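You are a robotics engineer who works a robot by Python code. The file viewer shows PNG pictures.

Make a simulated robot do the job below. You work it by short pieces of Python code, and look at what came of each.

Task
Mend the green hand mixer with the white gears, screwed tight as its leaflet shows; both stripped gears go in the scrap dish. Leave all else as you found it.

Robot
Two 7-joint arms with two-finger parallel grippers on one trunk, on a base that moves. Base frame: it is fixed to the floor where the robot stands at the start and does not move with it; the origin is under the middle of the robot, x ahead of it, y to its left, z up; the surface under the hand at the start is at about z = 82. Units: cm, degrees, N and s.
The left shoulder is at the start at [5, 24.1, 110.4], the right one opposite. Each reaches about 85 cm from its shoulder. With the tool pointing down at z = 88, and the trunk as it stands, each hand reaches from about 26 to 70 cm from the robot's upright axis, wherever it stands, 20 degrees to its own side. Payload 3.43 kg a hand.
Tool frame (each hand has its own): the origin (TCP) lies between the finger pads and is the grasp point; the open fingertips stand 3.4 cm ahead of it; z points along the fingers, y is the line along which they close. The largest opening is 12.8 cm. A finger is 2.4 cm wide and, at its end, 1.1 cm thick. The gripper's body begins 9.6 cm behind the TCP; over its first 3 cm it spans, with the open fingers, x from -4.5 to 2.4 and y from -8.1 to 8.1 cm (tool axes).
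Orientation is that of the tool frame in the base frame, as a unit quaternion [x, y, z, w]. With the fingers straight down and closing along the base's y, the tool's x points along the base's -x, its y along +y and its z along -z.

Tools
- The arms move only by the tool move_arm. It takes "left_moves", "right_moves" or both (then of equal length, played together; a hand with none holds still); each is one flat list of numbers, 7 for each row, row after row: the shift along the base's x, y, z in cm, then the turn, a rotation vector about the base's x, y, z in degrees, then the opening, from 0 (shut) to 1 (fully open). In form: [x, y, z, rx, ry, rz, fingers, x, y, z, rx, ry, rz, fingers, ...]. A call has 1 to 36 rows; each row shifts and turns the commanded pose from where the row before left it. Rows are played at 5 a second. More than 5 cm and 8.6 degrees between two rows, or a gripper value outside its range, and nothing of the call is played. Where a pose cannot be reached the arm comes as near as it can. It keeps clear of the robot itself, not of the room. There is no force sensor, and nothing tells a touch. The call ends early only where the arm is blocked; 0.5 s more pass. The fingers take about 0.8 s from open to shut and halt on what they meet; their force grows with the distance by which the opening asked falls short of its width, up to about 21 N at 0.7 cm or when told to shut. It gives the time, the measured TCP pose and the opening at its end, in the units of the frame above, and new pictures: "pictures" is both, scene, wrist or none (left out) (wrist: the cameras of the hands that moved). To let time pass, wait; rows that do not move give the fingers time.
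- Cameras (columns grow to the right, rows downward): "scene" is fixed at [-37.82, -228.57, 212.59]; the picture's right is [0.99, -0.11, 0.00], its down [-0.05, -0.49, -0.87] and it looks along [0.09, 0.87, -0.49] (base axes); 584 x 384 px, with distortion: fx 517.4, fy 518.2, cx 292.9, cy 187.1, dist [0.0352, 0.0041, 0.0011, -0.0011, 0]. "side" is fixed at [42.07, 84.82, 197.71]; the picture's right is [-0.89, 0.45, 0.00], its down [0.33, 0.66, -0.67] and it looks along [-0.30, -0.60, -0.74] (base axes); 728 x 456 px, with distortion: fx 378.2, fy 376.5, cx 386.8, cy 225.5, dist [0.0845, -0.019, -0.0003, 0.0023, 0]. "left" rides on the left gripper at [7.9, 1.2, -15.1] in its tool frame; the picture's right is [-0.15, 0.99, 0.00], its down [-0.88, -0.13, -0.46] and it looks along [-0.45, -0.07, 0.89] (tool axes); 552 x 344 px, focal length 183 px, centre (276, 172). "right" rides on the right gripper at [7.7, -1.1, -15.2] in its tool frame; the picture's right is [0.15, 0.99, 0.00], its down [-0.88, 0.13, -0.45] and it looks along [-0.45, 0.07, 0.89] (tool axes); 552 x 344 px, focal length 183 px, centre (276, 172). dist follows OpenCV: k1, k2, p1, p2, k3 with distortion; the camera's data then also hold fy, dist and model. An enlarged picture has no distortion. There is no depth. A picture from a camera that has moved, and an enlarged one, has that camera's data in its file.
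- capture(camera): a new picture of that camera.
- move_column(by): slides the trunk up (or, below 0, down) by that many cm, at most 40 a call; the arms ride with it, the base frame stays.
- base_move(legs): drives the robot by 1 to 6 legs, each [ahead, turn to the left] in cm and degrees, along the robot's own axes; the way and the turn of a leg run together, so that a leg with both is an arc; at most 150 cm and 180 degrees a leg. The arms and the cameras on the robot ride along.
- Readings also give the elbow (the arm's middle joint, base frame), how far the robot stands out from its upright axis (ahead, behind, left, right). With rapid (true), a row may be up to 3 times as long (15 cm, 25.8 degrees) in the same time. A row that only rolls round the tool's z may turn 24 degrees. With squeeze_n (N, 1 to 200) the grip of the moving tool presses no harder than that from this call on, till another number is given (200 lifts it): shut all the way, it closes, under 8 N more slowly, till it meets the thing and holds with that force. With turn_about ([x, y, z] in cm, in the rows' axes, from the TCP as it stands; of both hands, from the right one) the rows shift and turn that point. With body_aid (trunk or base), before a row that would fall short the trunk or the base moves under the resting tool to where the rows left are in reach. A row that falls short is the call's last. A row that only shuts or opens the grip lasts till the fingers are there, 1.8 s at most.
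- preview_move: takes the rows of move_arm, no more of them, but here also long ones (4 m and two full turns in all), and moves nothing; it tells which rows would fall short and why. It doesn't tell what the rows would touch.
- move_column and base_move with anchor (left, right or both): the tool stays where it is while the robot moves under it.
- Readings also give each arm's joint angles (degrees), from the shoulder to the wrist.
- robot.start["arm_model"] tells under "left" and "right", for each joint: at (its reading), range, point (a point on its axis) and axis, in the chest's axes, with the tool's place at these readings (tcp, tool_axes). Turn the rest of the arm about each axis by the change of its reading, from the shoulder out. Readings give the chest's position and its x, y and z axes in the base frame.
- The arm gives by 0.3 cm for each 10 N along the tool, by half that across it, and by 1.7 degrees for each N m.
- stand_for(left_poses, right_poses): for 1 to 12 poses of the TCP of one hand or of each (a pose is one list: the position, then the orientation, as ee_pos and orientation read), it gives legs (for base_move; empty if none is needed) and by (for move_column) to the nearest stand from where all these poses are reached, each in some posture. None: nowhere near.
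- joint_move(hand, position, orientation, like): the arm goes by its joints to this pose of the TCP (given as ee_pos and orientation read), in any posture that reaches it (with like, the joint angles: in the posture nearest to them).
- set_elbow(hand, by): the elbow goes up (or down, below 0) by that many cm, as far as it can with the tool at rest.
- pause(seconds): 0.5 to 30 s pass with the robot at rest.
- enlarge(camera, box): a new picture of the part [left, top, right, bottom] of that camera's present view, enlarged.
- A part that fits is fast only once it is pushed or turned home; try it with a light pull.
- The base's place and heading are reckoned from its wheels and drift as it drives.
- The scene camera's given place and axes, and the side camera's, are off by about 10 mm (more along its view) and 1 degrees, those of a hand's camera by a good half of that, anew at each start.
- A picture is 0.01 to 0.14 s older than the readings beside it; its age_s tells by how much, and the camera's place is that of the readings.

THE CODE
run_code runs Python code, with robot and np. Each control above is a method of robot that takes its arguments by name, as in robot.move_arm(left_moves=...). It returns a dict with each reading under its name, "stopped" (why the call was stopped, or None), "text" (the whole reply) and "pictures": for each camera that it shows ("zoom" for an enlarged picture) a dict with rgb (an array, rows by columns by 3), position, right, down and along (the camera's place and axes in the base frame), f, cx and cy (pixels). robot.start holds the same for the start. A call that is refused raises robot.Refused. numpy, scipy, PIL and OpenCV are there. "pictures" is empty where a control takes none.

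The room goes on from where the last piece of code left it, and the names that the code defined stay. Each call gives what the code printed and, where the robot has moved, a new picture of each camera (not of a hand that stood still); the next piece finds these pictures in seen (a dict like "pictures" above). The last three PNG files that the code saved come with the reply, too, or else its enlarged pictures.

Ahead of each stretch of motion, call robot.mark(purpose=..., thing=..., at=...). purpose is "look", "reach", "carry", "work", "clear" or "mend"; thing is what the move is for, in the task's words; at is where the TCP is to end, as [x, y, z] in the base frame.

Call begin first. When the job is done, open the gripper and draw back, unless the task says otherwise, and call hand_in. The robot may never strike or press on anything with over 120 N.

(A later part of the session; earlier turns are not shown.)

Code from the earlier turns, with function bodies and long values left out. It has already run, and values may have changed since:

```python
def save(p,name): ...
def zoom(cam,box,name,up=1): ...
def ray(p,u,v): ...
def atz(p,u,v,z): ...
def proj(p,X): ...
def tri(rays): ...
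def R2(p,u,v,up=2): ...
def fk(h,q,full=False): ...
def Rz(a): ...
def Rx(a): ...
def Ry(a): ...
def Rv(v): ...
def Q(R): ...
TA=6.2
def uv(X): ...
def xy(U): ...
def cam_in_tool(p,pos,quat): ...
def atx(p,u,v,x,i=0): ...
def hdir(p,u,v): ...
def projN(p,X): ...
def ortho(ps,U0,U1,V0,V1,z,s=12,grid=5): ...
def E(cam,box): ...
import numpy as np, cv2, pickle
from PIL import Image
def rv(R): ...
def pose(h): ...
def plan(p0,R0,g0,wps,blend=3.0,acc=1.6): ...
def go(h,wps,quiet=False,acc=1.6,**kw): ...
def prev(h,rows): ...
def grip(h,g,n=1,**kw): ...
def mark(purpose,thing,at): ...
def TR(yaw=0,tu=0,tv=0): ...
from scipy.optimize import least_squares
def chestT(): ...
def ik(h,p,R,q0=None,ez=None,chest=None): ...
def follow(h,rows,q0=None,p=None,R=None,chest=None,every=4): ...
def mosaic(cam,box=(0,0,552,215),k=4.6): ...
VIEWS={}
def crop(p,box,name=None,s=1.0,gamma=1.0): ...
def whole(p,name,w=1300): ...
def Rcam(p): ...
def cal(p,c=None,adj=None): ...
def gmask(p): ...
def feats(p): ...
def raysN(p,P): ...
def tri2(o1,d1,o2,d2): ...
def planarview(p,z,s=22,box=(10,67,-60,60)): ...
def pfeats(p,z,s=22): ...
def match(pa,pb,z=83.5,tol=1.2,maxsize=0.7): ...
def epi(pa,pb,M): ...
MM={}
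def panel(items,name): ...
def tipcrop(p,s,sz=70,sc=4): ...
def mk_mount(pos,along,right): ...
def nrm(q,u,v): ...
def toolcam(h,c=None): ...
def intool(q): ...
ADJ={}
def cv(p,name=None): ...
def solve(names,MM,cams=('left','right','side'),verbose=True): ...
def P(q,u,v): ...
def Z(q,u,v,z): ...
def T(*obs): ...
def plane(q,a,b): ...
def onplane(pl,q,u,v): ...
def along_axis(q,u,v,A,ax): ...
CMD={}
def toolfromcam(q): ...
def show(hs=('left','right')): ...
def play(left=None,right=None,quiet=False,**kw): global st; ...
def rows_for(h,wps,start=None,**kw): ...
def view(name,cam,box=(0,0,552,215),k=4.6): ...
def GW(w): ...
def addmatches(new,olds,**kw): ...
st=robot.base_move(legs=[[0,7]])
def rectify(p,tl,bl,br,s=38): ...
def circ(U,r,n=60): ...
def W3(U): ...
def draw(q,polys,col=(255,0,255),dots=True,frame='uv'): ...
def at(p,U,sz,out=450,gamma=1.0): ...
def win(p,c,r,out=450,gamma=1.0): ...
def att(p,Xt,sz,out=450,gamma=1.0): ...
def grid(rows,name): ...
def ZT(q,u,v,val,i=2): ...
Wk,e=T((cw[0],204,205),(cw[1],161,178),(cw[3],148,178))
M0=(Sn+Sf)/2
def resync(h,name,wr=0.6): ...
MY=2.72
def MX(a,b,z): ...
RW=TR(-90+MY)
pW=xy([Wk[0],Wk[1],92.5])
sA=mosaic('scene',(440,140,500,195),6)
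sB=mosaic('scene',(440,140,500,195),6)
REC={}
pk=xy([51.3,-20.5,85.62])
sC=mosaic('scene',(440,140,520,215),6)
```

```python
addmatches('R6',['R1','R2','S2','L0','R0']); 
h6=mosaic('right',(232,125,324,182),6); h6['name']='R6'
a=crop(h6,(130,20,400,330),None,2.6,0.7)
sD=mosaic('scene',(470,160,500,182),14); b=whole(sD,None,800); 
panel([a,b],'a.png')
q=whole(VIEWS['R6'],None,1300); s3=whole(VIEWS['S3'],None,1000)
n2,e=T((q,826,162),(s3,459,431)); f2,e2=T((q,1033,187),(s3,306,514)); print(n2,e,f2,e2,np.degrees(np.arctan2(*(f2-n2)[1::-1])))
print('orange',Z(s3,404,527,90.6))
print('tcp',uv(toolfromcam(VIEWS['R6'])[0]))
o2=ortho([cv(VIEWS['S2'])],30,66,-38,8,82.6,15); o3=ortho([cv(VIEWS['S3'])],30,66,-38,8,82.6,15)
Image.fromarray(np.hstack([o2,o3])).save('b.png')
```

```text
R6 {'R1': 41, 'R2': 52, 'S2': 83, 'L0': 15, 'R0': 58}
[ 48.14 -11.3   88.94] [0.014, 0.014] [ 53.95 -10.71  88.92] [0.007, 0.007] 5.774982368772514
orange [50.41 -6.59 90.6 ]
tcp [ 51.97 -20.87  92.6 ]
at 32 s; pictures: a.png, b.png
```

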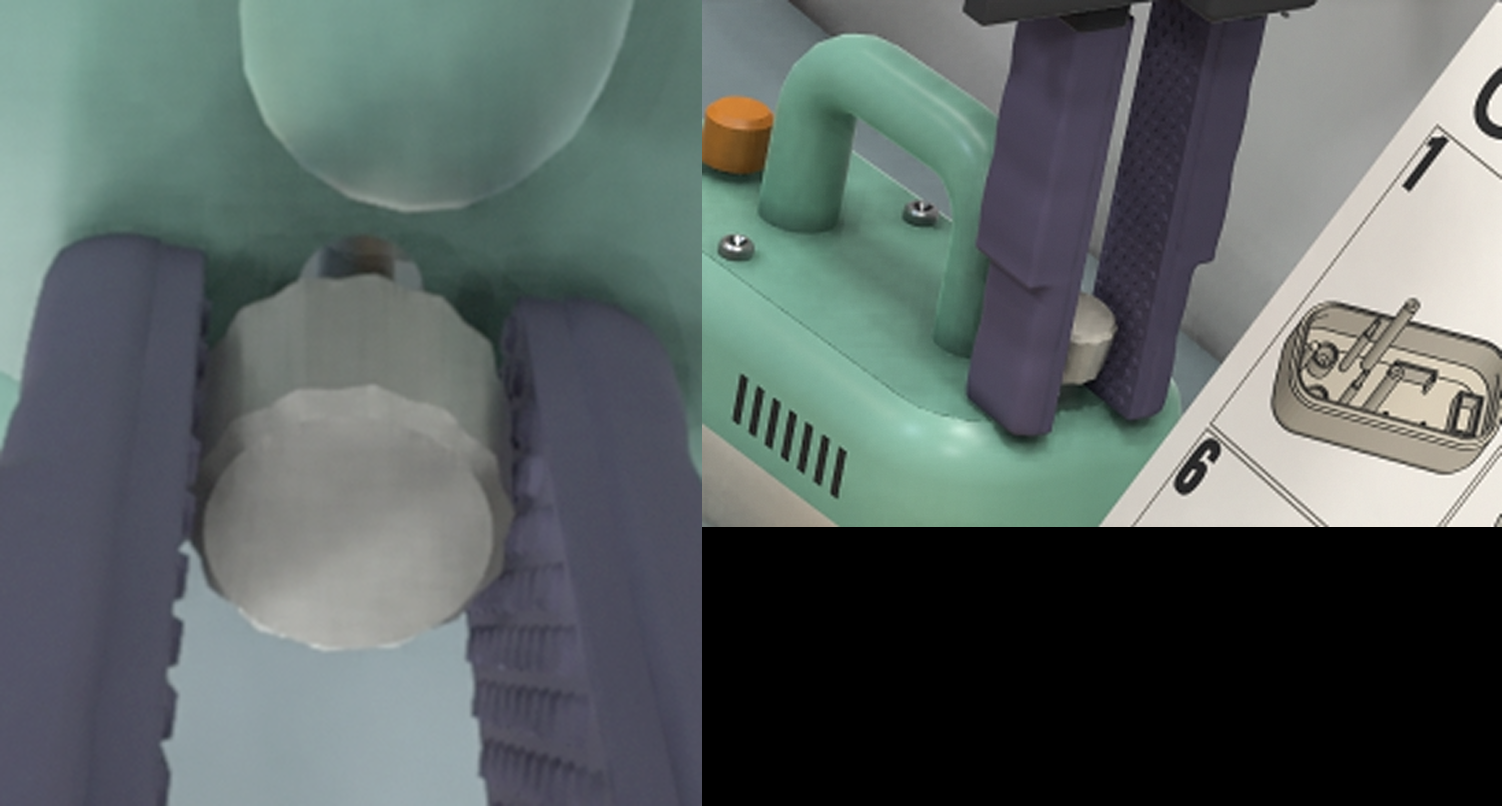

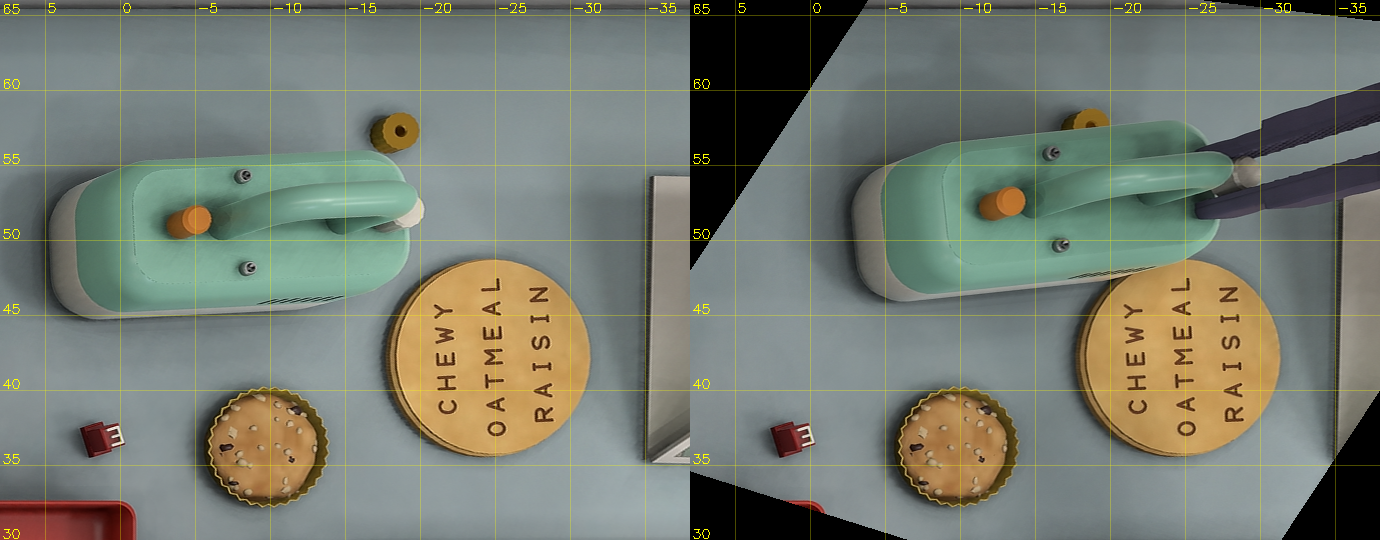

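```python
def fit_circle3d(q,pts,r,X0,n0,frame='tool',fix=None):
    c=intool(q) if frame=='tool' else cv(q)
    def f(x):
        n=Rv([x[3],x[4],0])@np.array(n0,float); out=[]
        for (u,v) in pts:
            o,d=ray(c,u,v); Y=o+d*((x[:3]-o)@n)/(d@n); out.append(np.linalg.norm(Y-x[:3])-r)
        return out
    s=least_squares(f,np.r_[X0,0,0]); return s.x[:3],Rv([s.x[3],s.x[4],0])@np.array(n0,float),np.round(s.fun,3)
k4=att(VIEWS['R4'],[0,0,2.6],4,700,0.7); k5=att(VIEWS['R5'],[0,0,2.6],4,700,0.7); k6=att(h6,[0,0,2.6],4,700,0.7)
grid([[draw(k,[circ([0,0,2.15],.93,30),circ([0,0,3.55],1.05,30)],frame='tool') for k in (k5,k6)]],'a.png')
hole=np.r_[((n2+f2)/2+Rz(5.77)@[0,-9.04,0])[:2],88.6]; print(hole,proj(cv(k6),xy(hole)))
VIEWS['S3']['name']='S3'; sD['name']='sD'
grid([[at(VIEWS['S3'],hole+[0,0,1],7,600,.7),win(sD,proj(cv(sD),xy(hole+[0,0,1])),130,600,.7)]],'b.png')
```

```text
[ 51.96 -20.    88.6 ] [369.09 127.7 ]
at 32 s; pictures: a.png, b.png
```

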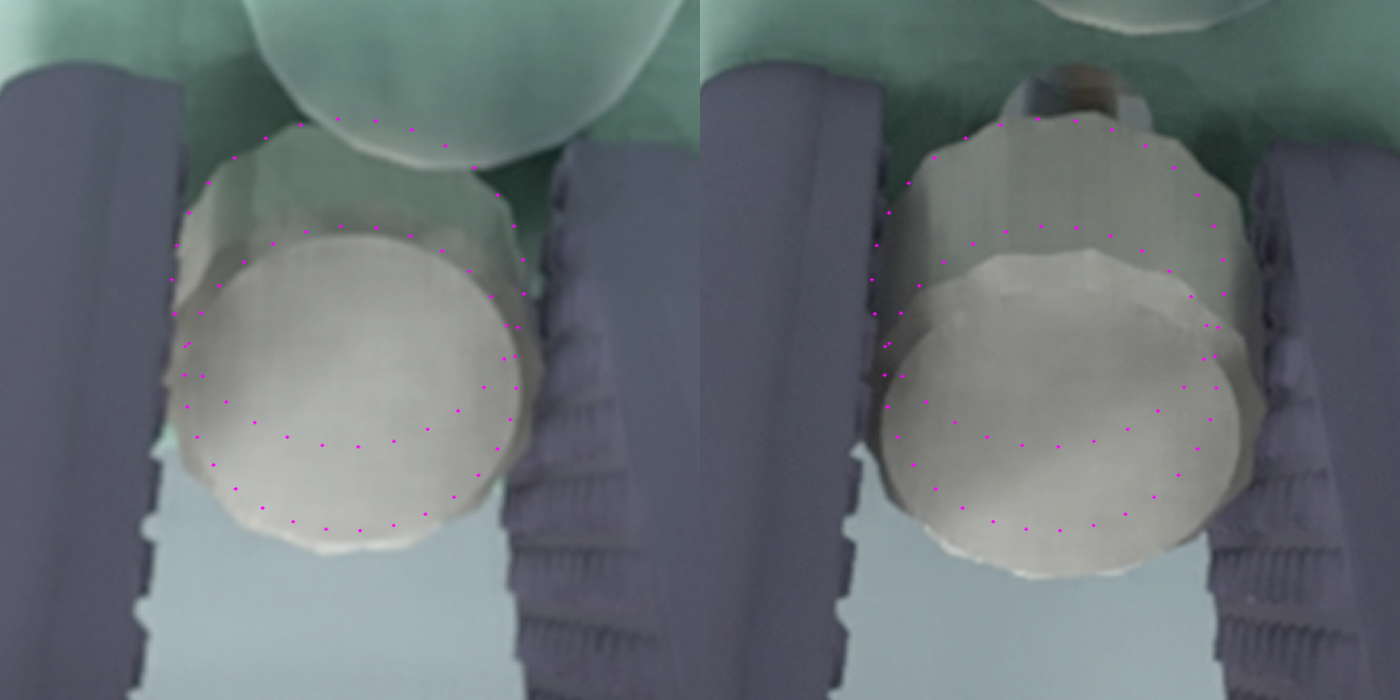

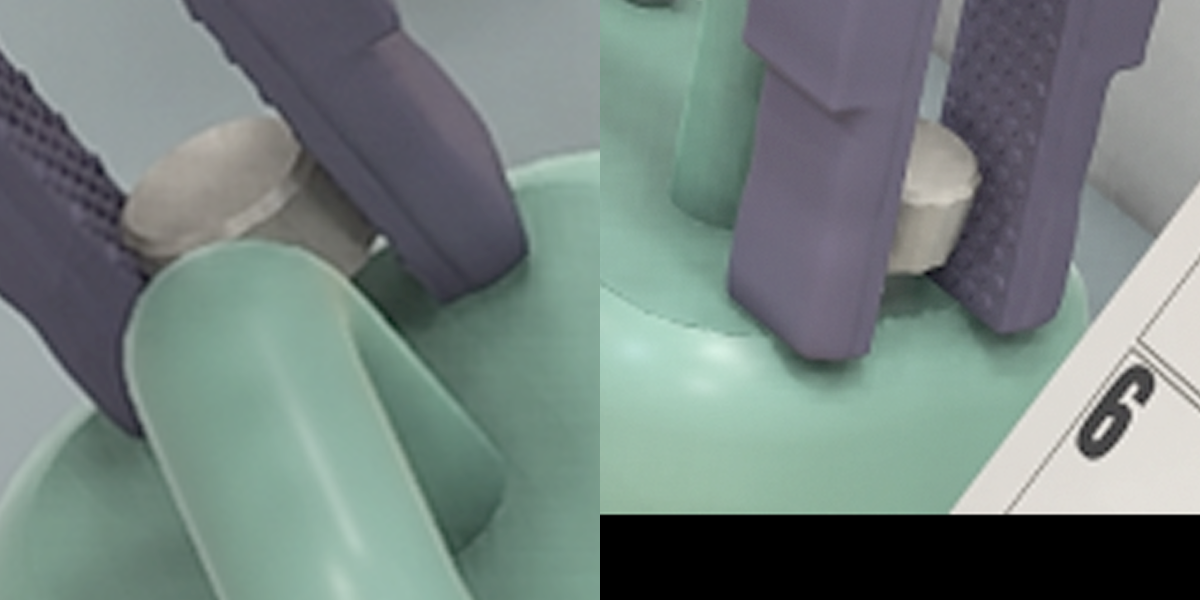

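```python
def ell(cx,cy,a,b,rot=0,n=16):
    t=np.linspace(0,2*np.pi,n,endpoint=False); c,s=np.cos(np.radians(rot)),np.sin(np.radians(rot))
    return np.c_[cx+a*np.cos(t)*c-b*np.sin(t)*s,cy+a*np.cos(t)*s+b*np.sin(t)*c]
for r in (0.93,0.94,0.95):
    print(r,fit_circle3d(k5,ell(355,388,167,154,3),r,[0,0,2.15],[0,0,1])[:2])
Xk,nk,e=fit_circle3d(k6,ell(361,433,179,142,2),0.94,[0,0,1.2],[.24,0,.97]); print(Xk,nk,np.degrees(np.arccos(nk[2])))
# refine the camera pose of this picture against the fixed scene
def localize(name,refs,wpos=.25,wang=.35,verbose=True):
    p=VIEWS[name]; pr=[(a,MM[a,name]) for a in refs if (a,name) in MM]
    RA=[raysN(cv(VIEWS[a]),M[:,:2]) for a,M in pr]
    def f(x):
        q=cal(p,adj=x); out=[]
        for (a,M),(o1,d1) in zip(pr,RA):
            o2,d2=raysN(q,M[:,2:]); nn=np.cross(d1,d2); nn/=np.linalg.norm(nn,axis=1,keepdims=True)
            r=nn@(o2-o1)/0.03; out.append(np.sign(r)*np.sqrt(np.log1p(r*r)))
        return np.r_[np.concatenate(out),x[:3]/wpos,x[3:]/wang]
    s=least_squares(f,np.zeros(6)); ADJ[name]=s.x
    if verbose: print('adj',name,s.x,'sd',np.sqrt(np.diag(np.linalg.inv(s.jac.T@s.jac))))
localize('R6',['R1','R2','S2','L0','R0'])
tp,tR=toolfromcam(VIEWS['R6']); print('tcp',uv(tp))
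n2,e=T((q,826,162),(s3,459,431)); f2,e2=T((q,1033,187),(s3,306,514)); yaw2=np.degrees(np.arctan2(*(f2-n2)[1::-1])); print(n2,e,f2,e2,yaw2)
hole=np.r_[((n2+f2)/2+Rz(yaw2)@[0,-9.04,0])[:2],88.7]
top=uv(tp+tR@Xk); nd=Rz(-TA)@tR@nk; print('top',top,'axis',nd,'axis at cover',top+nd*(88.7-top[2])/nd[2],'hole',hole,'seen hole',Z(k6,376,132,88.8))
```

```text
0.93 (array([0.  , 0.02, 2.02]), array([-0.01,  0.03,  1.  ]))
0.94 (array([-0.08,  0.04,  2.22]), array([-0.01,  0.03,  1.  ]))
0.95 (array([-0.17,  0.05,  2.41]), array([-0.01,  0.03,  1.  ]))
[0.24 0.   0.89] [ 0.23 -0.    0.97] 13.291478652038442
adj R6 [-0.03  0.09 -0.02  0.15  0.07  0.02] sd [0.04 0.04 0.03 0.08 0.07 0.04]
tcp [ 51.93 -20.74  92.55]
[ 48.11 -11.17  89.08] [0.011, 0.011] [ 53.89 -10.59  89.07] [0.009, 0.009] 5.8063791692966955
top [ 51.93 -20.49  91.67] axis [-0.01  0.24 -0.97] axis at cover [ 51.91 -19.77  88.7 ] hole [ 51.92 -19.87  88.7 ] seen hole [ 51.94 -19.79  88.8 ]
at 32 s; pictures: none, as the robot has not moved
```

```python
CMD['right']=(tp,tR)
cr=np.cross(nd,[0,0,-1]); Rfix=Rz(TA)@Rz(yaw2-MY)@Rv(cr/np.linalg.norm(cr)*np.degrees(np.arcsin(np.linalg.norm(cr))))@Rz(-TA)
R1_=Rfix@tR; Hh=np.array([51.92,-19.83,0])
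def tcp_for(topz,R): return xy(Hh+[0,0,topz])-R@Xk
print(Rz(-TA)@R1_@nk,[uv(tcp_for(91.65,R1_)+R1_@np.array([x,0,3.4])) for x in (-1.15,1.15)])
Rm=Rv(rv(Rfix)*.5)@tR; pm=xy([51.92,-19.83-0.36,92.0])-Rm@Xk
mark('mend','white knob of the green hand mixer',tcp_for(91.65,R1_))
go('right',[dict(p=pm,R=Rm,v=.5,w=3,b=.3),dict(p=tcp_for(91.95,R1_),R=R1_,v=.5,w=3,b=.3),dict(p=tcp_for(91.65,R1_),v=.2)])
view('R7','right',(215,60,335,215),4.6); sD1=mosaic('scene',(465,155,505,185),12)
grip('right',GW(3.4))
view('R8','right',(215,60,335,215),4.6); sD2=mosaic('scene',(465,155,505,185),12)
grid([[crop(VIEWS[n],(100,200,450,600),None,1.6,.7) for n in ('R7','R8')],[whole(sD1,None,560),whole(sD2,None,560)]],'a.png')
```

```text
[-0.  0. -1.] [array([ 52.11, -21.74,  89.52]), array([ 51.89, -19.51,  89.  ])]
right cmd [ 51.92 -19.86  92.57] read-cmd [-0.04 -0.18  0.2 ] [ 0.03  0.1  -0.29] gap 2.13 q [91, 33, -108, 54, -90, 82, -62] elb [ 26. -28. 123.]
t 33.2 chest [-14.28   3.79 122.82] 
right cmd [ 51.92 -19.86  92.57] read-cmd [-0.19 -0.13  0.26] [-0.38  0.35 -0.23] gap 3.56 q [91, 33, -109, 53, -90, 82, -62] elb [ 26. -28. 123.]
t 34.0 chest [-14.31   3.82 122.8 ]
at 34 s; pictures: scene, right, side, a.png
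```

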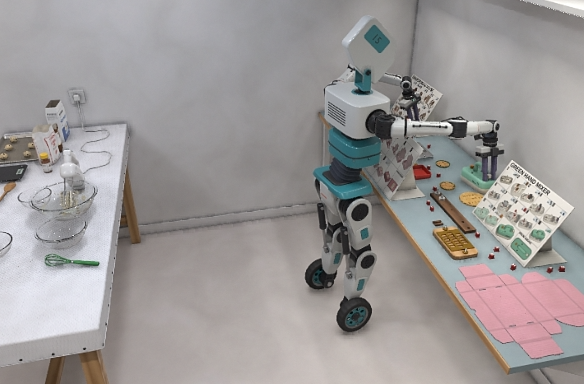

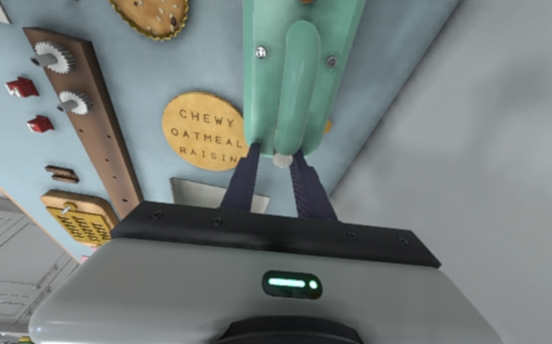

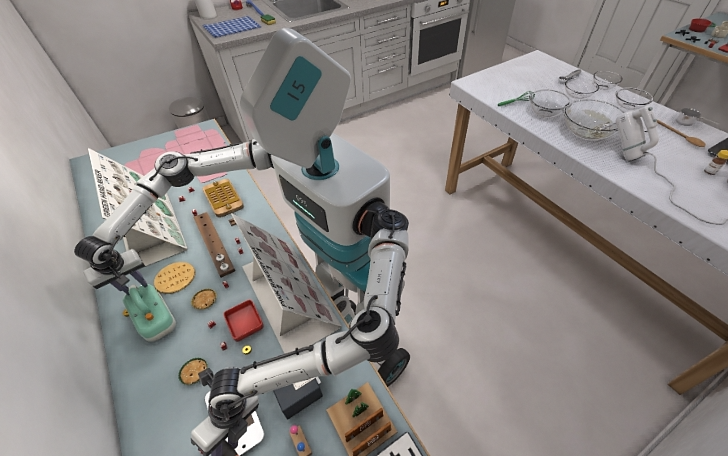

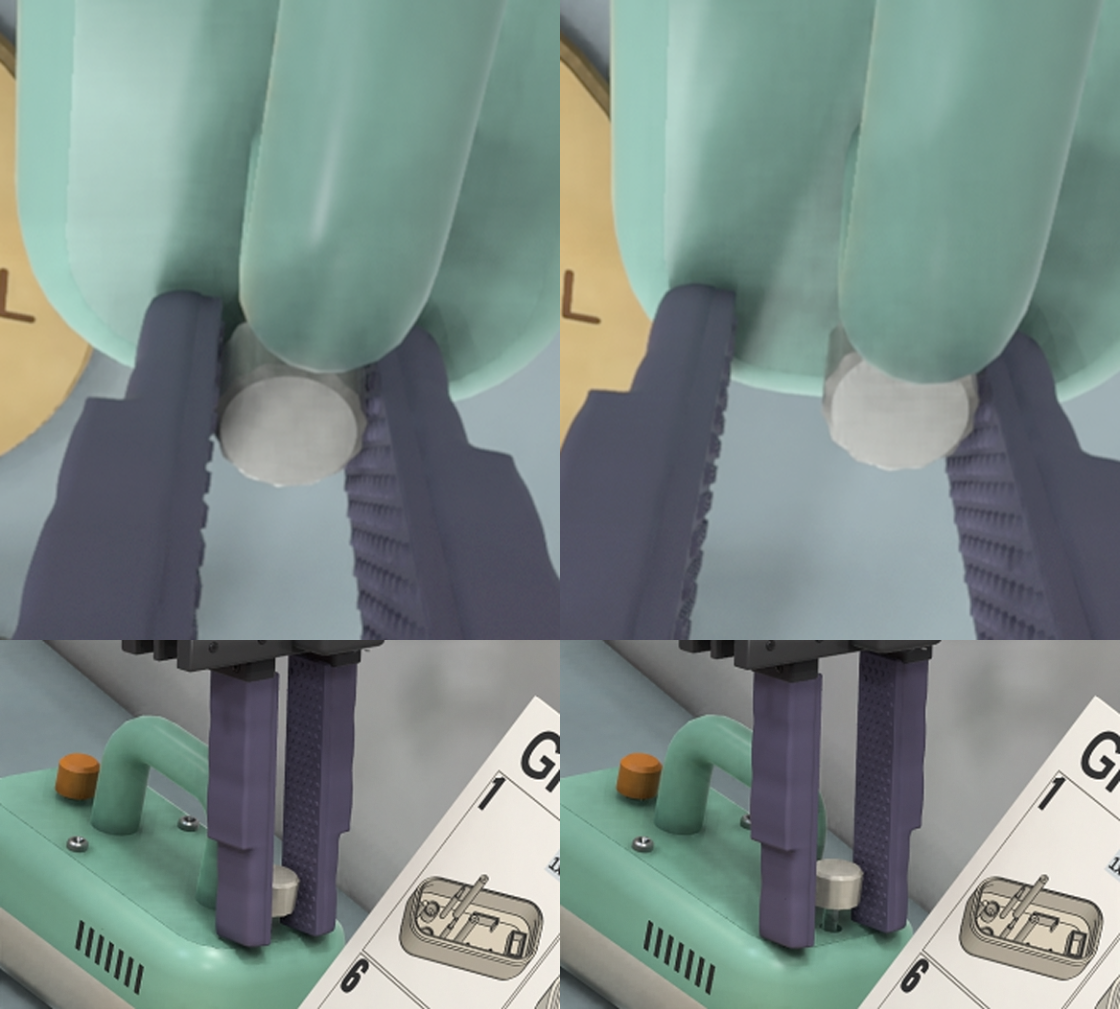

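```python
view('R8','right',(0,0,400,215),4.6); addmatches('R8',['R1','R2','S2','R6','R0']); localize('R8',['R1','R2','S2','R6','R0'])
view('S4','side',(100,250,221,360),6)
h8=mosaic('right',(232,125,324,182),6); h8['name']='R8'
sD2['name']='sD2'
k8=at(h8,[52,-19.8,91],4,600,.8); k9=at(VIEWS['S4'],[52,-19.8,91],6,600,.8); k10=crop(sD2,(230,200,360,330),None,4.6,.8)
grid([[k8,k9],[k10]],'a.png')
q=whole(VIEWS['R8'],'b.png',1300); s4=whole(VIEWS['S4'],'c.png',1000)
```

```text
R8 {'R1': 42, 'R2': 42, 'S2': 90, 'R6': 178, 'R0': 54}
adj R8 [ 0.03  0.1  -0.07  0.03 -0.1   0.09] sd [0.02 0.03 0.02 0.05 0.04 0.03]
at 34 s; pictures: a.png, b.png, c.png
```

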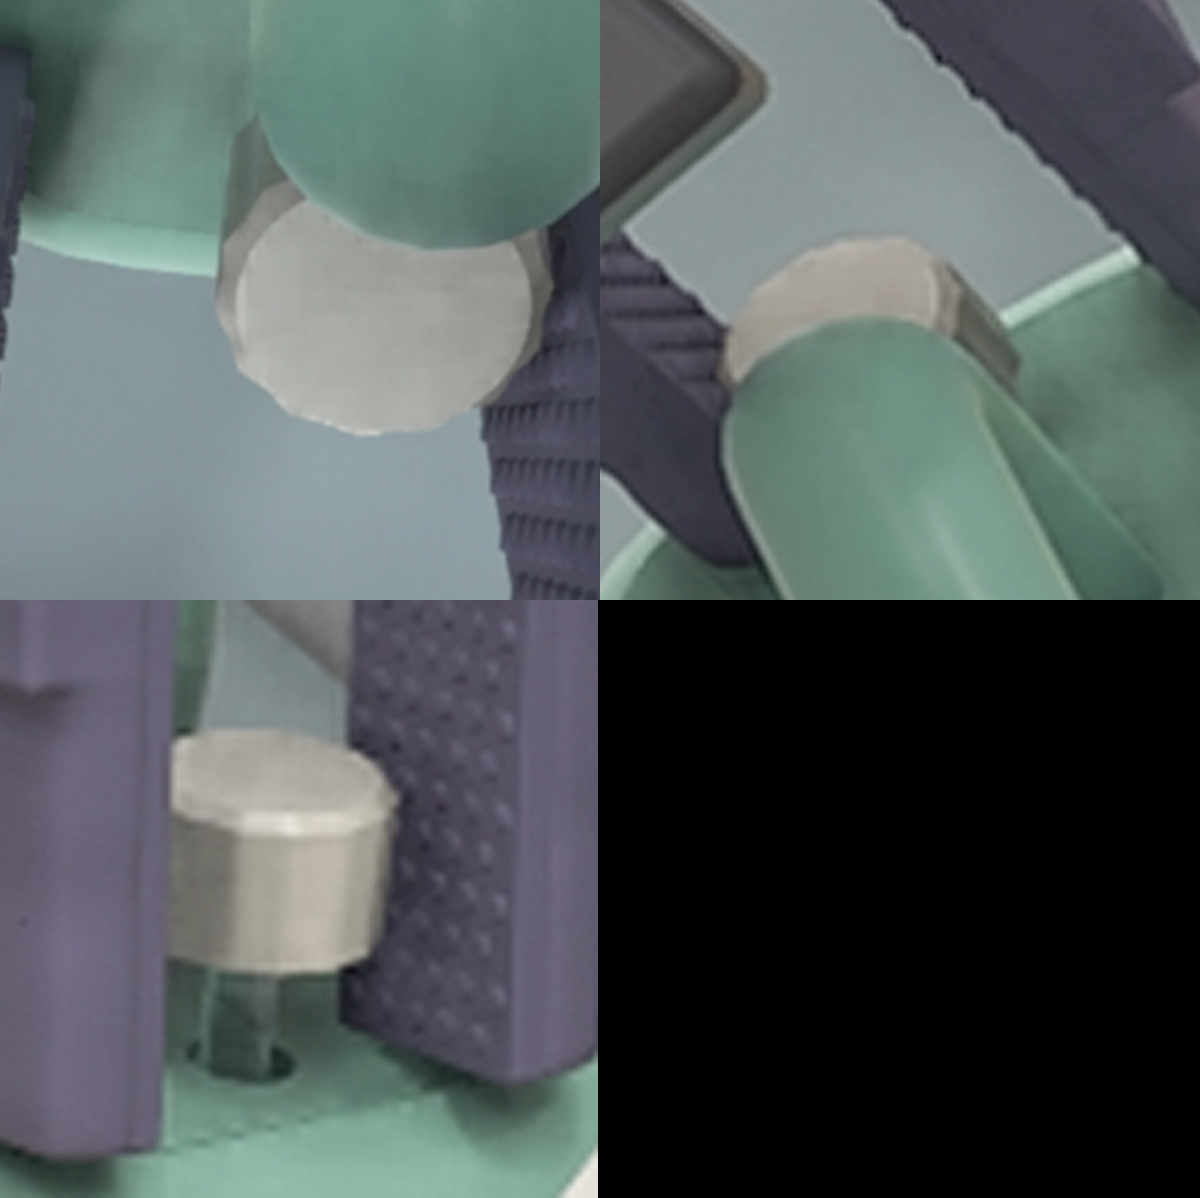

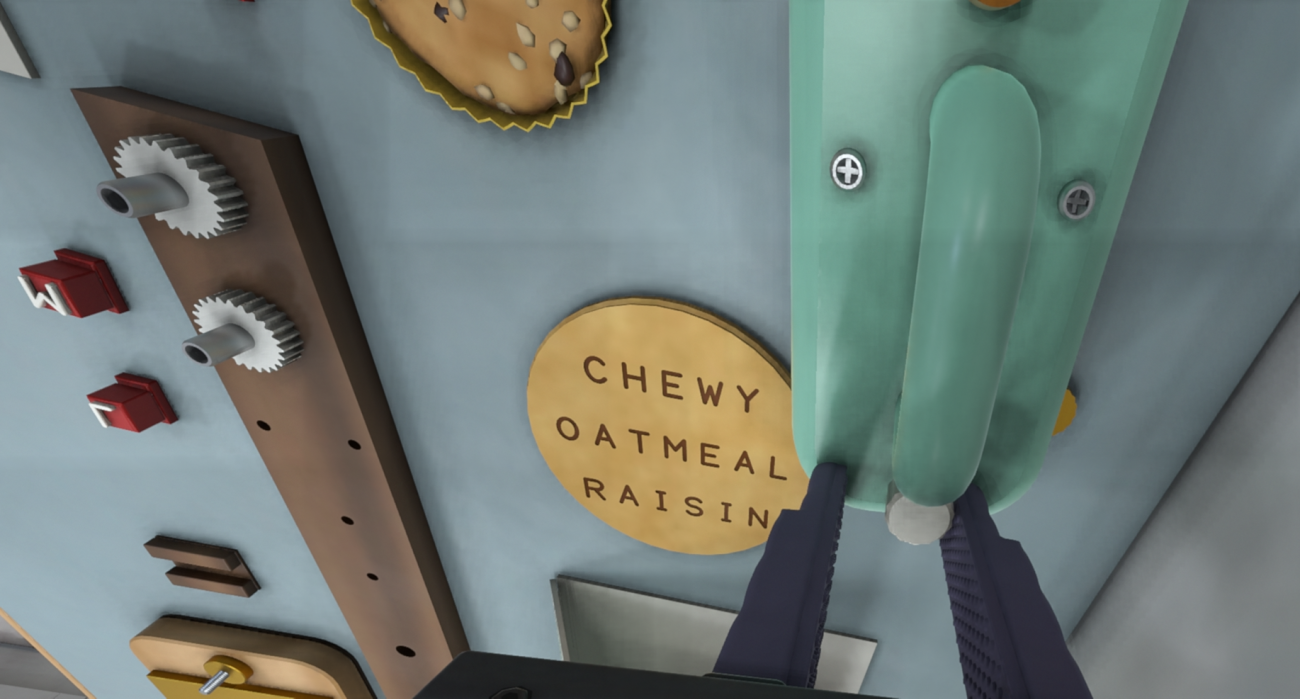

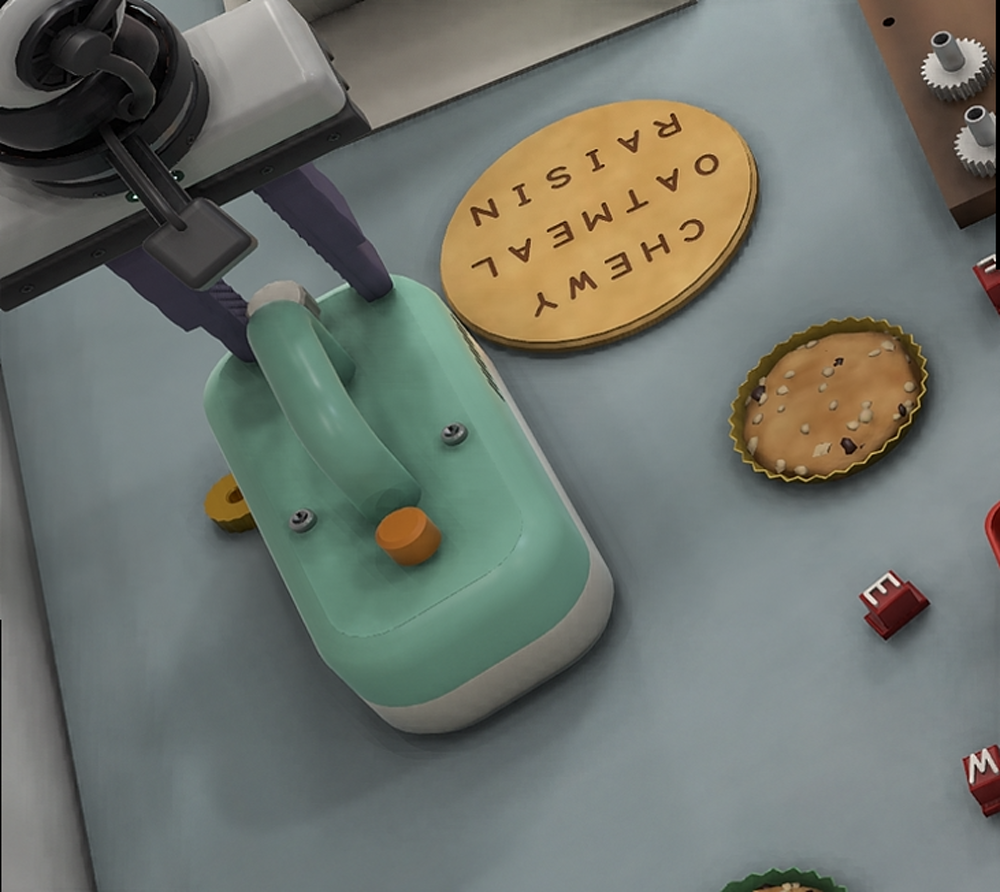

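```python
n3,e=T((q,847,172),(s4,453,433)); f3,e2=T((q,1078,201),(s4,301,519)); yaw3=np.degrees(np.arctan2(*(f3-n3)[1::-1])); print(n3,e,f3,e2,yaw3)
hole=np.r_[((n3+f3)/2+Rz(yaw3)@[0,-9.04,0])[:2],88.8]; print('hole',hole)
top,e=T((k8,383,308),(k9,236,312)); print('top',top,e)
X_,n_,e=fit_circle3d(k8,[(236,300),(246,350),(280,395),(330,420),(385,430),(440,420),(495,385),(525,335),(531,295),(520,255),(250,250),(275,220)],0.94,xy(top),[0,0,1],frame='uv'); print(uv(X_),Rz(-TA)@n_,e)
print('tcp',uv(toolfromcam(VIEWS['R8'])[0]), 'cmd',uv(CMD['right'][0]))
k10['cam']='scene'
o1,d1_=ray(k10,241,1064-600);o2,d2_=ray(k10,268,772-600)
print('scene: top minus hole',uv(o2+d2_*(xy(top)[1]-o2[1])/d2_[1])-uv(o1+d1_*(xy(hole)[1]-o1[1])/d1_[1]))
# handle geometry from the first pictures
hb=[at(VIEWS[n],MX(0,-2.3,92),14,480) for n in ('R2','L1','S2')]
def handle(b0,b1,zt,rb,r):
    pts=[]
    for t in np.linspace(0,1,8): pts+= [(b0,88.82+(zt-rb-88.82)*t),(b1,88.82+(zt-rb-88.82)*t),(b0+rb+(b1-b0-2*rb)*t,zt),(b0+rb-rb*np.cos(t*np.pi/2),zt-rb+rb*np.sin(t*np.pi/2)),(b1-rb+rb*np.cos(t*np.pi/2),zt-rb+rb*np.sin(t*np.pi/2))]
    return [np.array([MX(0,b,z) for b,z in pts]),circ(MX(0,b0,88.82),r,20),circ(MX(0,b1,88.82),r,20)]
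grid([[draw(k,handle(-6.2,1.7,93.7,2,1.05)) for k in hb]],'a.png')
```

```text
[ 48.33 -11.25  89.04] [0.022, 0.022] [ 54.08 -10.39  89.15] [0.002, 0.002] 8.508260861666246
hole [ 52.54 -19.76  88.8 ]
top [ 52.3  -18.99  92.02] [0.042, 0.042]
[ 52.41 -19.22  91.68] [-0.02  0.09  1.  ] [ 0.   -0.    0.01 -0.01  0.    0.   -0.   -0.01  0.    0.    0.   -0.  ]
tcp [ 51.82 -19.74  92.69] cmd [ 51.92 -19.86  92.57]
scene: top minus hole [0.17 0.73 2.56]
at 34 s; pictures: a.png
```

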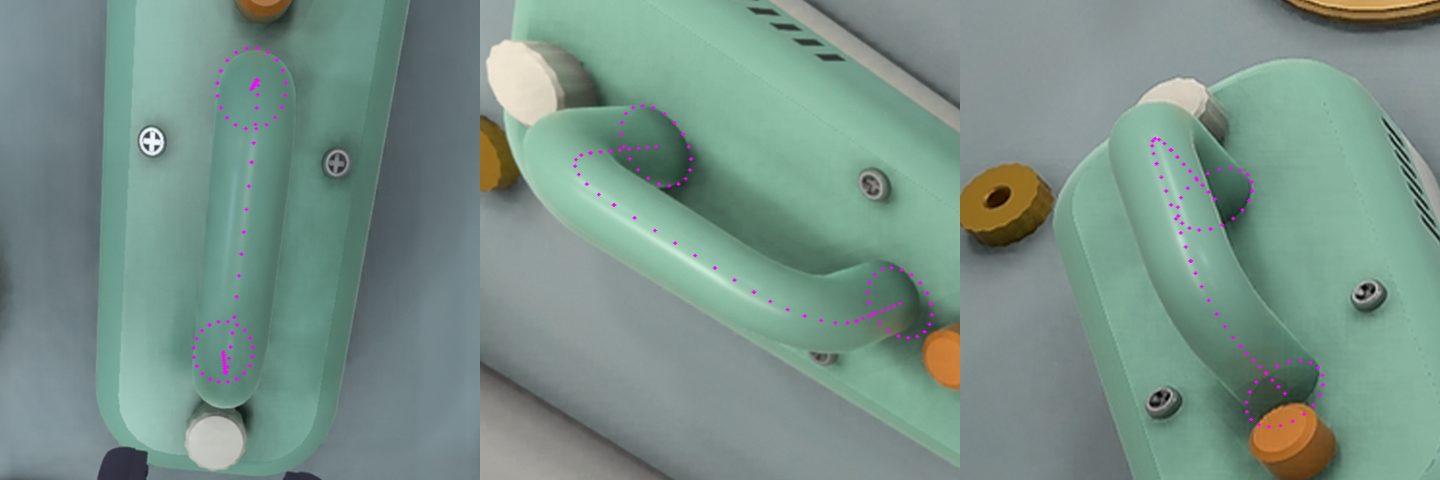

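```python
M0_ORIG,MY_ORIG=M0.copy(),MY
resync('right','R8')
M0=(n3+f3)/2; MY=yaw3
RH=TR(-90+MY); ph=xy(MX(0,-2.7,95.7))
mark('mend','green hand mixer',ph)
go('right',[dict(p=xy(MX(-0.15,-8.6,95.9)),R=TR(-90+MY,0,-7),g=GW(4.4),v=1.5,b=1.2),dict(p=ph,R=RH,v=2.5)])
view('R9','right',(215,40,335,215),4.6)
grip('right',0)
Mn=np.array([46.3,-3.0,0]); yn=2.7
pn=xy(np.r_[(Mn+Rz(yn)@[0,-2.7,0])[:2],95.7]); Rn=TR(-90+yn)
mark('mend','green hand mixer',pn)
go('right',[dict(p=ph+[0,0,1.5],v=.8)])
view('R10','right',(215,40,335,215),4.6); sE=mosaic('scene',(440,140,520,215),6)
panel([whole(VIEWS['R9'],None,400),whole(VIEWS['R10'],None,400),whole(sE,None,700)],'a.png')
```

```text
resync [-0.1   0.13  0.12] [-0.29  0.19 -0.26]
right cmd [ 51.61 -13.49  95.7 ] read-cmd [-0.1  -0.29 -0.71] [0.23 0.73 0.25] gap 4.43 q [91, 33, -102, 53, -82, 82, -67] elb [ 25. -28. 123.]
t 36.2 chest [-14.21   3.82 122.89] 
right cmd [ 51.61 -13.49  95.7 ] read-cmd [-0.05 -0.29 -0.71] [0.23 0.73 0.08] gap 2.0 q [91, 33, -102, 53, -82, 82, -67] elb [ 26. -28. 123.]
t 37.2 chest [-14.2    3.83 122.89] 
right cmd [ 51.61 -13.49  97.2 ] read-cmd [-0.14 -0.25 -0.78] [0.07 0.73 0.25] gap 2.0 q [92, 33, -101, 54, -82, 84, -66] elb [ 25. -28. 124.]
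t 38.9 chest [-14.13   3.67 122.86]
at 39 s; pictures: scene, right, side, a.png
```

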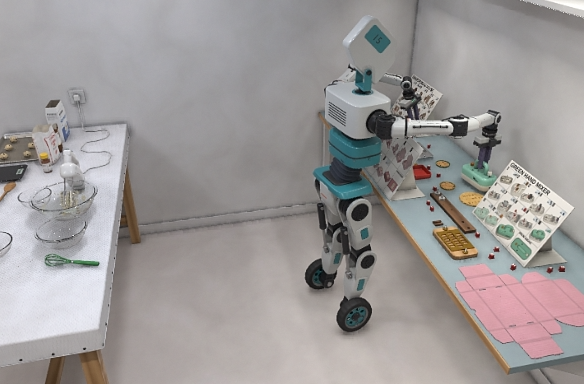

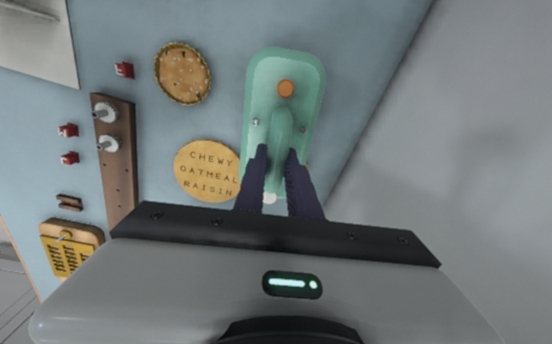

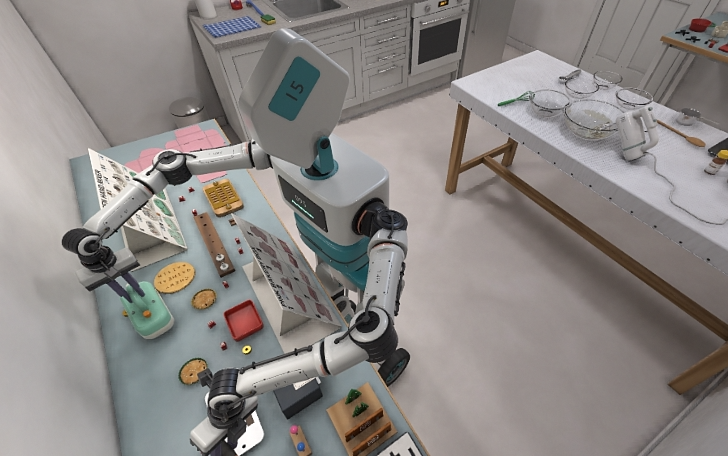

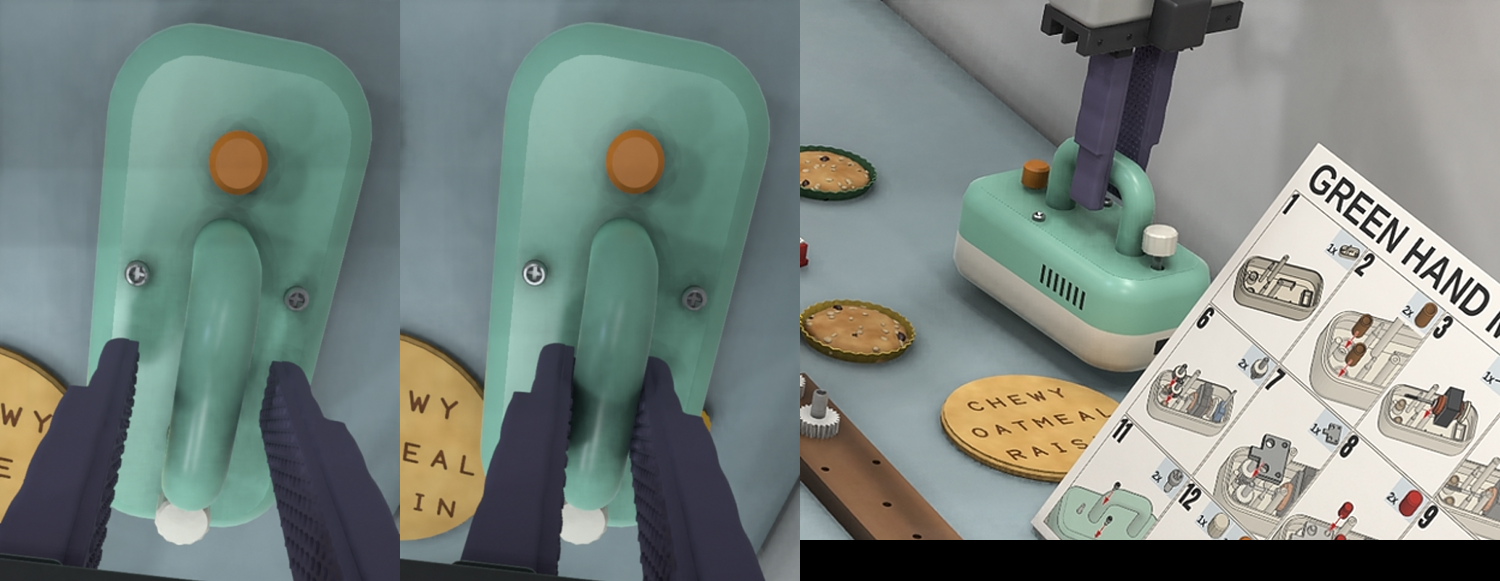

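```python
view('R10','right',(0,0,400,215),4.6); addmatches('R10',['R1','R2','S2','R6','R8']); localize('R10',['R1','R2','S2','R6','R8'])
for n in ('R3','R4','R5','R6','R7','R8','R9','R10'):
    p=VIEWS[n]; tp,tR=toolfromcam(p); print(n,'cam',uv(tp),'read',uv(p['tool'][0]),'cmd',uv(p['cmd'][0]),Rz(-TA)@rv(tR@p['cmd'][1].T))
k=[att(VIEWS[n],[2.7,s*2.9,5.8],2,300) for n in ('R9','R10') for s in (-1,1)]
view('S5','side',(100,250,221,360),6); s5=whole(VIEWS['S5'],None,800)
grid([k,[s5]],'a.png'); print(st['text'])
```

```text
R10 {'R1': 36, 'R2': 121, 'S2': 81, 'R6': 144, 'R8': 124}
adj R10 [-0.04  0.06  0.01  0.08 -0.08  0.03] sd [0.03 0.03 0.03 0.05 0.05 0.03]
R3 cam [ 49.98 -12.34  92.68] read [ 49.88 -12.3   92.7 ] cmd [ 49.95 -12.31  92.5 ] [-0.04 -0.27  0.05]
R4 cam [ 49.98 -12.35  92.66] read [ 49.88 -12.31  92.69] cmd [ 49.95 -12.31  92.5 ] [-0.05 -0.28  0.03]
R5 cam [ 49.74 -12.34  93.48] read [ 49.87 -12.37  93.38] cmd [ 49.95 -12.31  93.2 ] [ 0.14 -0.17  0.14]
R6 cam [ 51.93 -20.74  92.55] read [ 51.98 -20.84  92.61] cmd [ 51.98 -20.84  92.61] [ 0.15 -0.05  0.15]
R7 cam [ 51.89 -20.14  92.71] read [ 51.88 -20.04  92.77] cmd [ 51.92 -19.86  92.57] [ 0.03  0.09 -0.24]
R8 cam [ 51.82 -19.74  92.69] read [ 51.73 -19.99  92.83] cmd [ 51.92 -19.86  92.57] [-0.29  0.19 -0.26]
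R9 cam [ 51.35 -13.7   94.92] read [ 51.5  -13.78  94.99] cmd [ 51.61 -13.49  95.7 ] [0.18 0.65 0.02]
R10 cam [ 51.56 -13.63  96.43] read [ 51.47 -13.74  96.42] cmd [ 51.61 -13.49  97.2 ] [0.14 0.64 0.14]
time_s: 38.9
left_ee_pos: [65.26, 48.12, 98.07]
left_orientation: [0.846, -0.507, 0.124, -0.107]
left_finger_gap: 3.23
left_joint angles: [100.7, 41.9, -112.0, 78.5, 91.9, -60.5, 136.9]
left_elbow: [28.82, 52.57, 126.4]
right_ee_pos: [82.35, -8.1, 96.42]
right_orientation: [0.609, 0.793, -0.004, -0.005]
right_finger_gap: 2.0
right_joint angles: [92.2, 33.2, -101.2, 53.8, -82.2, 83.6, -66.3]
right_elbow: [57.96, -25.18, 123.62]
right joints allow a turn about the tool's z of: [240.0, -100.0]
trunk travel left (down, up): [-40.2, -0.1]
robot x, y, heading: [15.25, 2.3, 18.5]
stands out: [67.3, 28.0, 50.5, 45.7]
chest position: [15.26, 2.12, 122.86]
chest axes: [[0.9483, 0.3172, -0.0008], [-0.3172, 0.9483, 0.0003], [0.0009, -0.0001, 1.0]]
at 39 s; pictures: a.png
```

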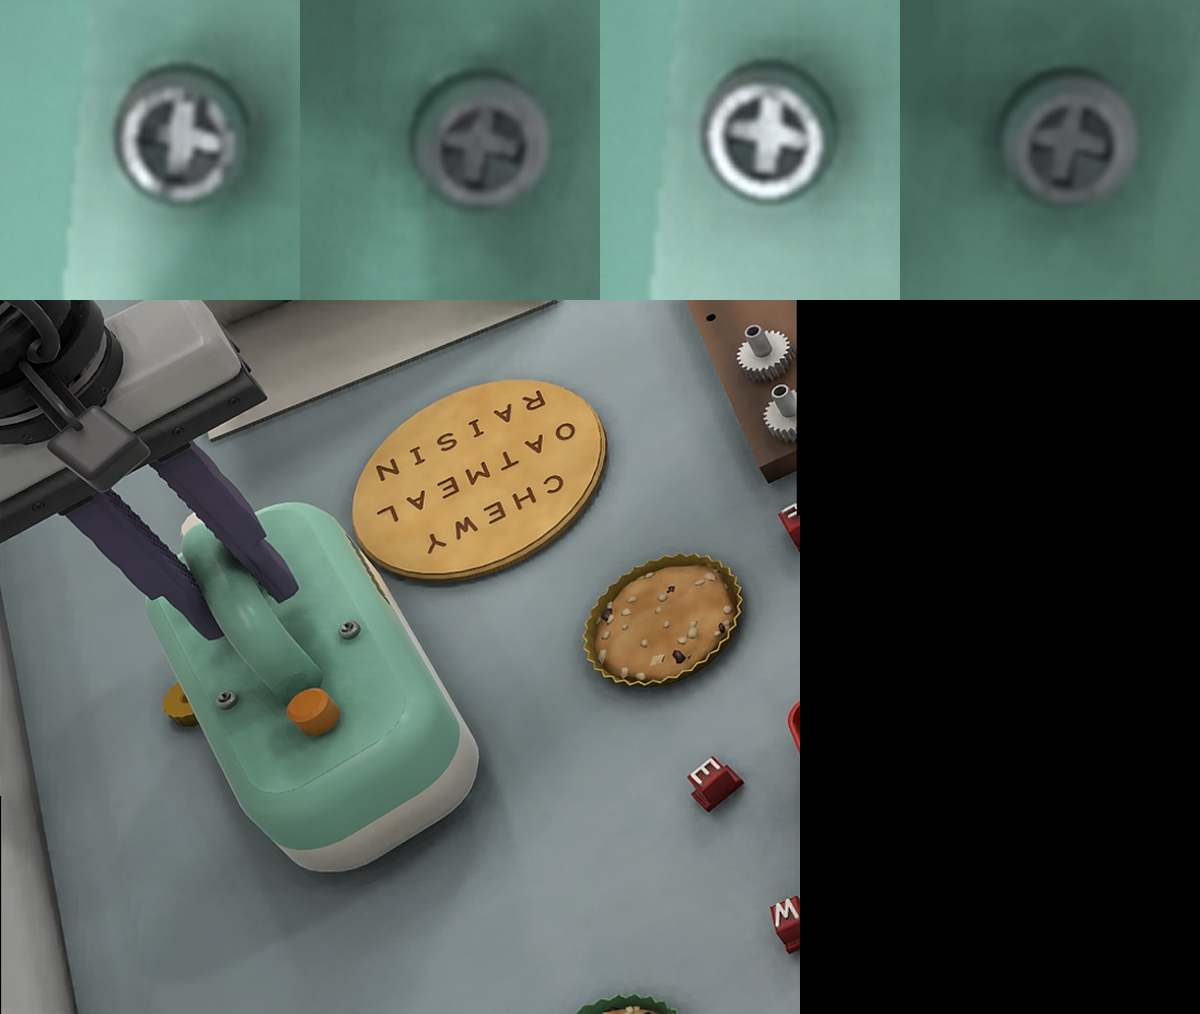

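```python
resync('right','R10',0.8)
tp,tR=CMD['right']
# the mixer in the hand
a_=ZT(k[2],167,141,1);b_=ZT(k[3],170,146,1)
for zz in (5.6,5.8,6.0):
    a_=ZT(k[2],167,141,zz);b_=ZT(k[3],170,146,zz); print(zz,a_,b_,np.linalg.norm(a_-b_))
zz=5.8; a_=ZT(k[2],167,141,zz);b_=ZT(k[3],170,146,zz)
mw=uv(tp+tR@(a_+b_)/2); dv_=Rz(-TA)@tR@(b_-a_); yw=np.degrees(np.arctan2(dv_[1],dv_[0])); print(mw,yw)
Rn=Rz(yn-yw)@tR; pn=xy([46.3,-3.0,0])+Rz(yn-yw)@(tp-xy(mw)); pn[2]=94.92; print(uv(pn))
mark('mend','green hand mixer',pn)
mid=tp+xy([-0.8,6,0])-xy([0,0,0])
go('right',[dict(p=mid,R=Rn,v=2.5,b=2.5),dict(p=pn+[0,0,1.3],v=2.5,b=1.0),dict(p=pn,v=.45)],acc=1.0)
grip('right',GW(4.4))
view('R11','right',(0,0,400,215),4.6); view('S6','side',(100,270,221,380),6)
panel([whole(VIEWS['R11'],None,950),whole(VIEWS['S6'],None,560)],'a.png')
```

```text
resync [-0.05 -0.14 -0.77] [0.14 0.64 0.14]
5.6 [ 2.82 -2.78  5.6 ] [2.79 2.99 5.6 ] 5.766954809332121
5.8 [ 2.78 -2.79  5.8 ] [2.75 3.03 5.8 ] 5.82030949177689
6.0 [ 2.73 -2.81  6.  ] [2.7  3.07 6.  ] 5.87366417422166
[ 51.21 -10.88  90.64] 8.327563244752566
[46.38 -5.78 94.92]
right cmd [46.38 -5.78 94.92] read-cmd [-0.14  0.03 -0.06] [0.11 0.22 0.3 ] gap 2.0 q [93, 32, -103, 70, -83, 80, -44] elb [ 26. -27. 124.]
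t 40.9 chest [-14.18   3.71 122.94] 
right cmd [46.38 -5.78 94.92] read-cmd [-0.11  0.04 -0.04] [0.11 0.22 0.3 ] gap 4.42 q [93, 31, -103, 69, -83, 80, -44] elb [ 26. -27. 124.]
t 41.9 chest [-14.28   3.65 122.77]
at 42 s; pictures: scene, right, side, a.png
```

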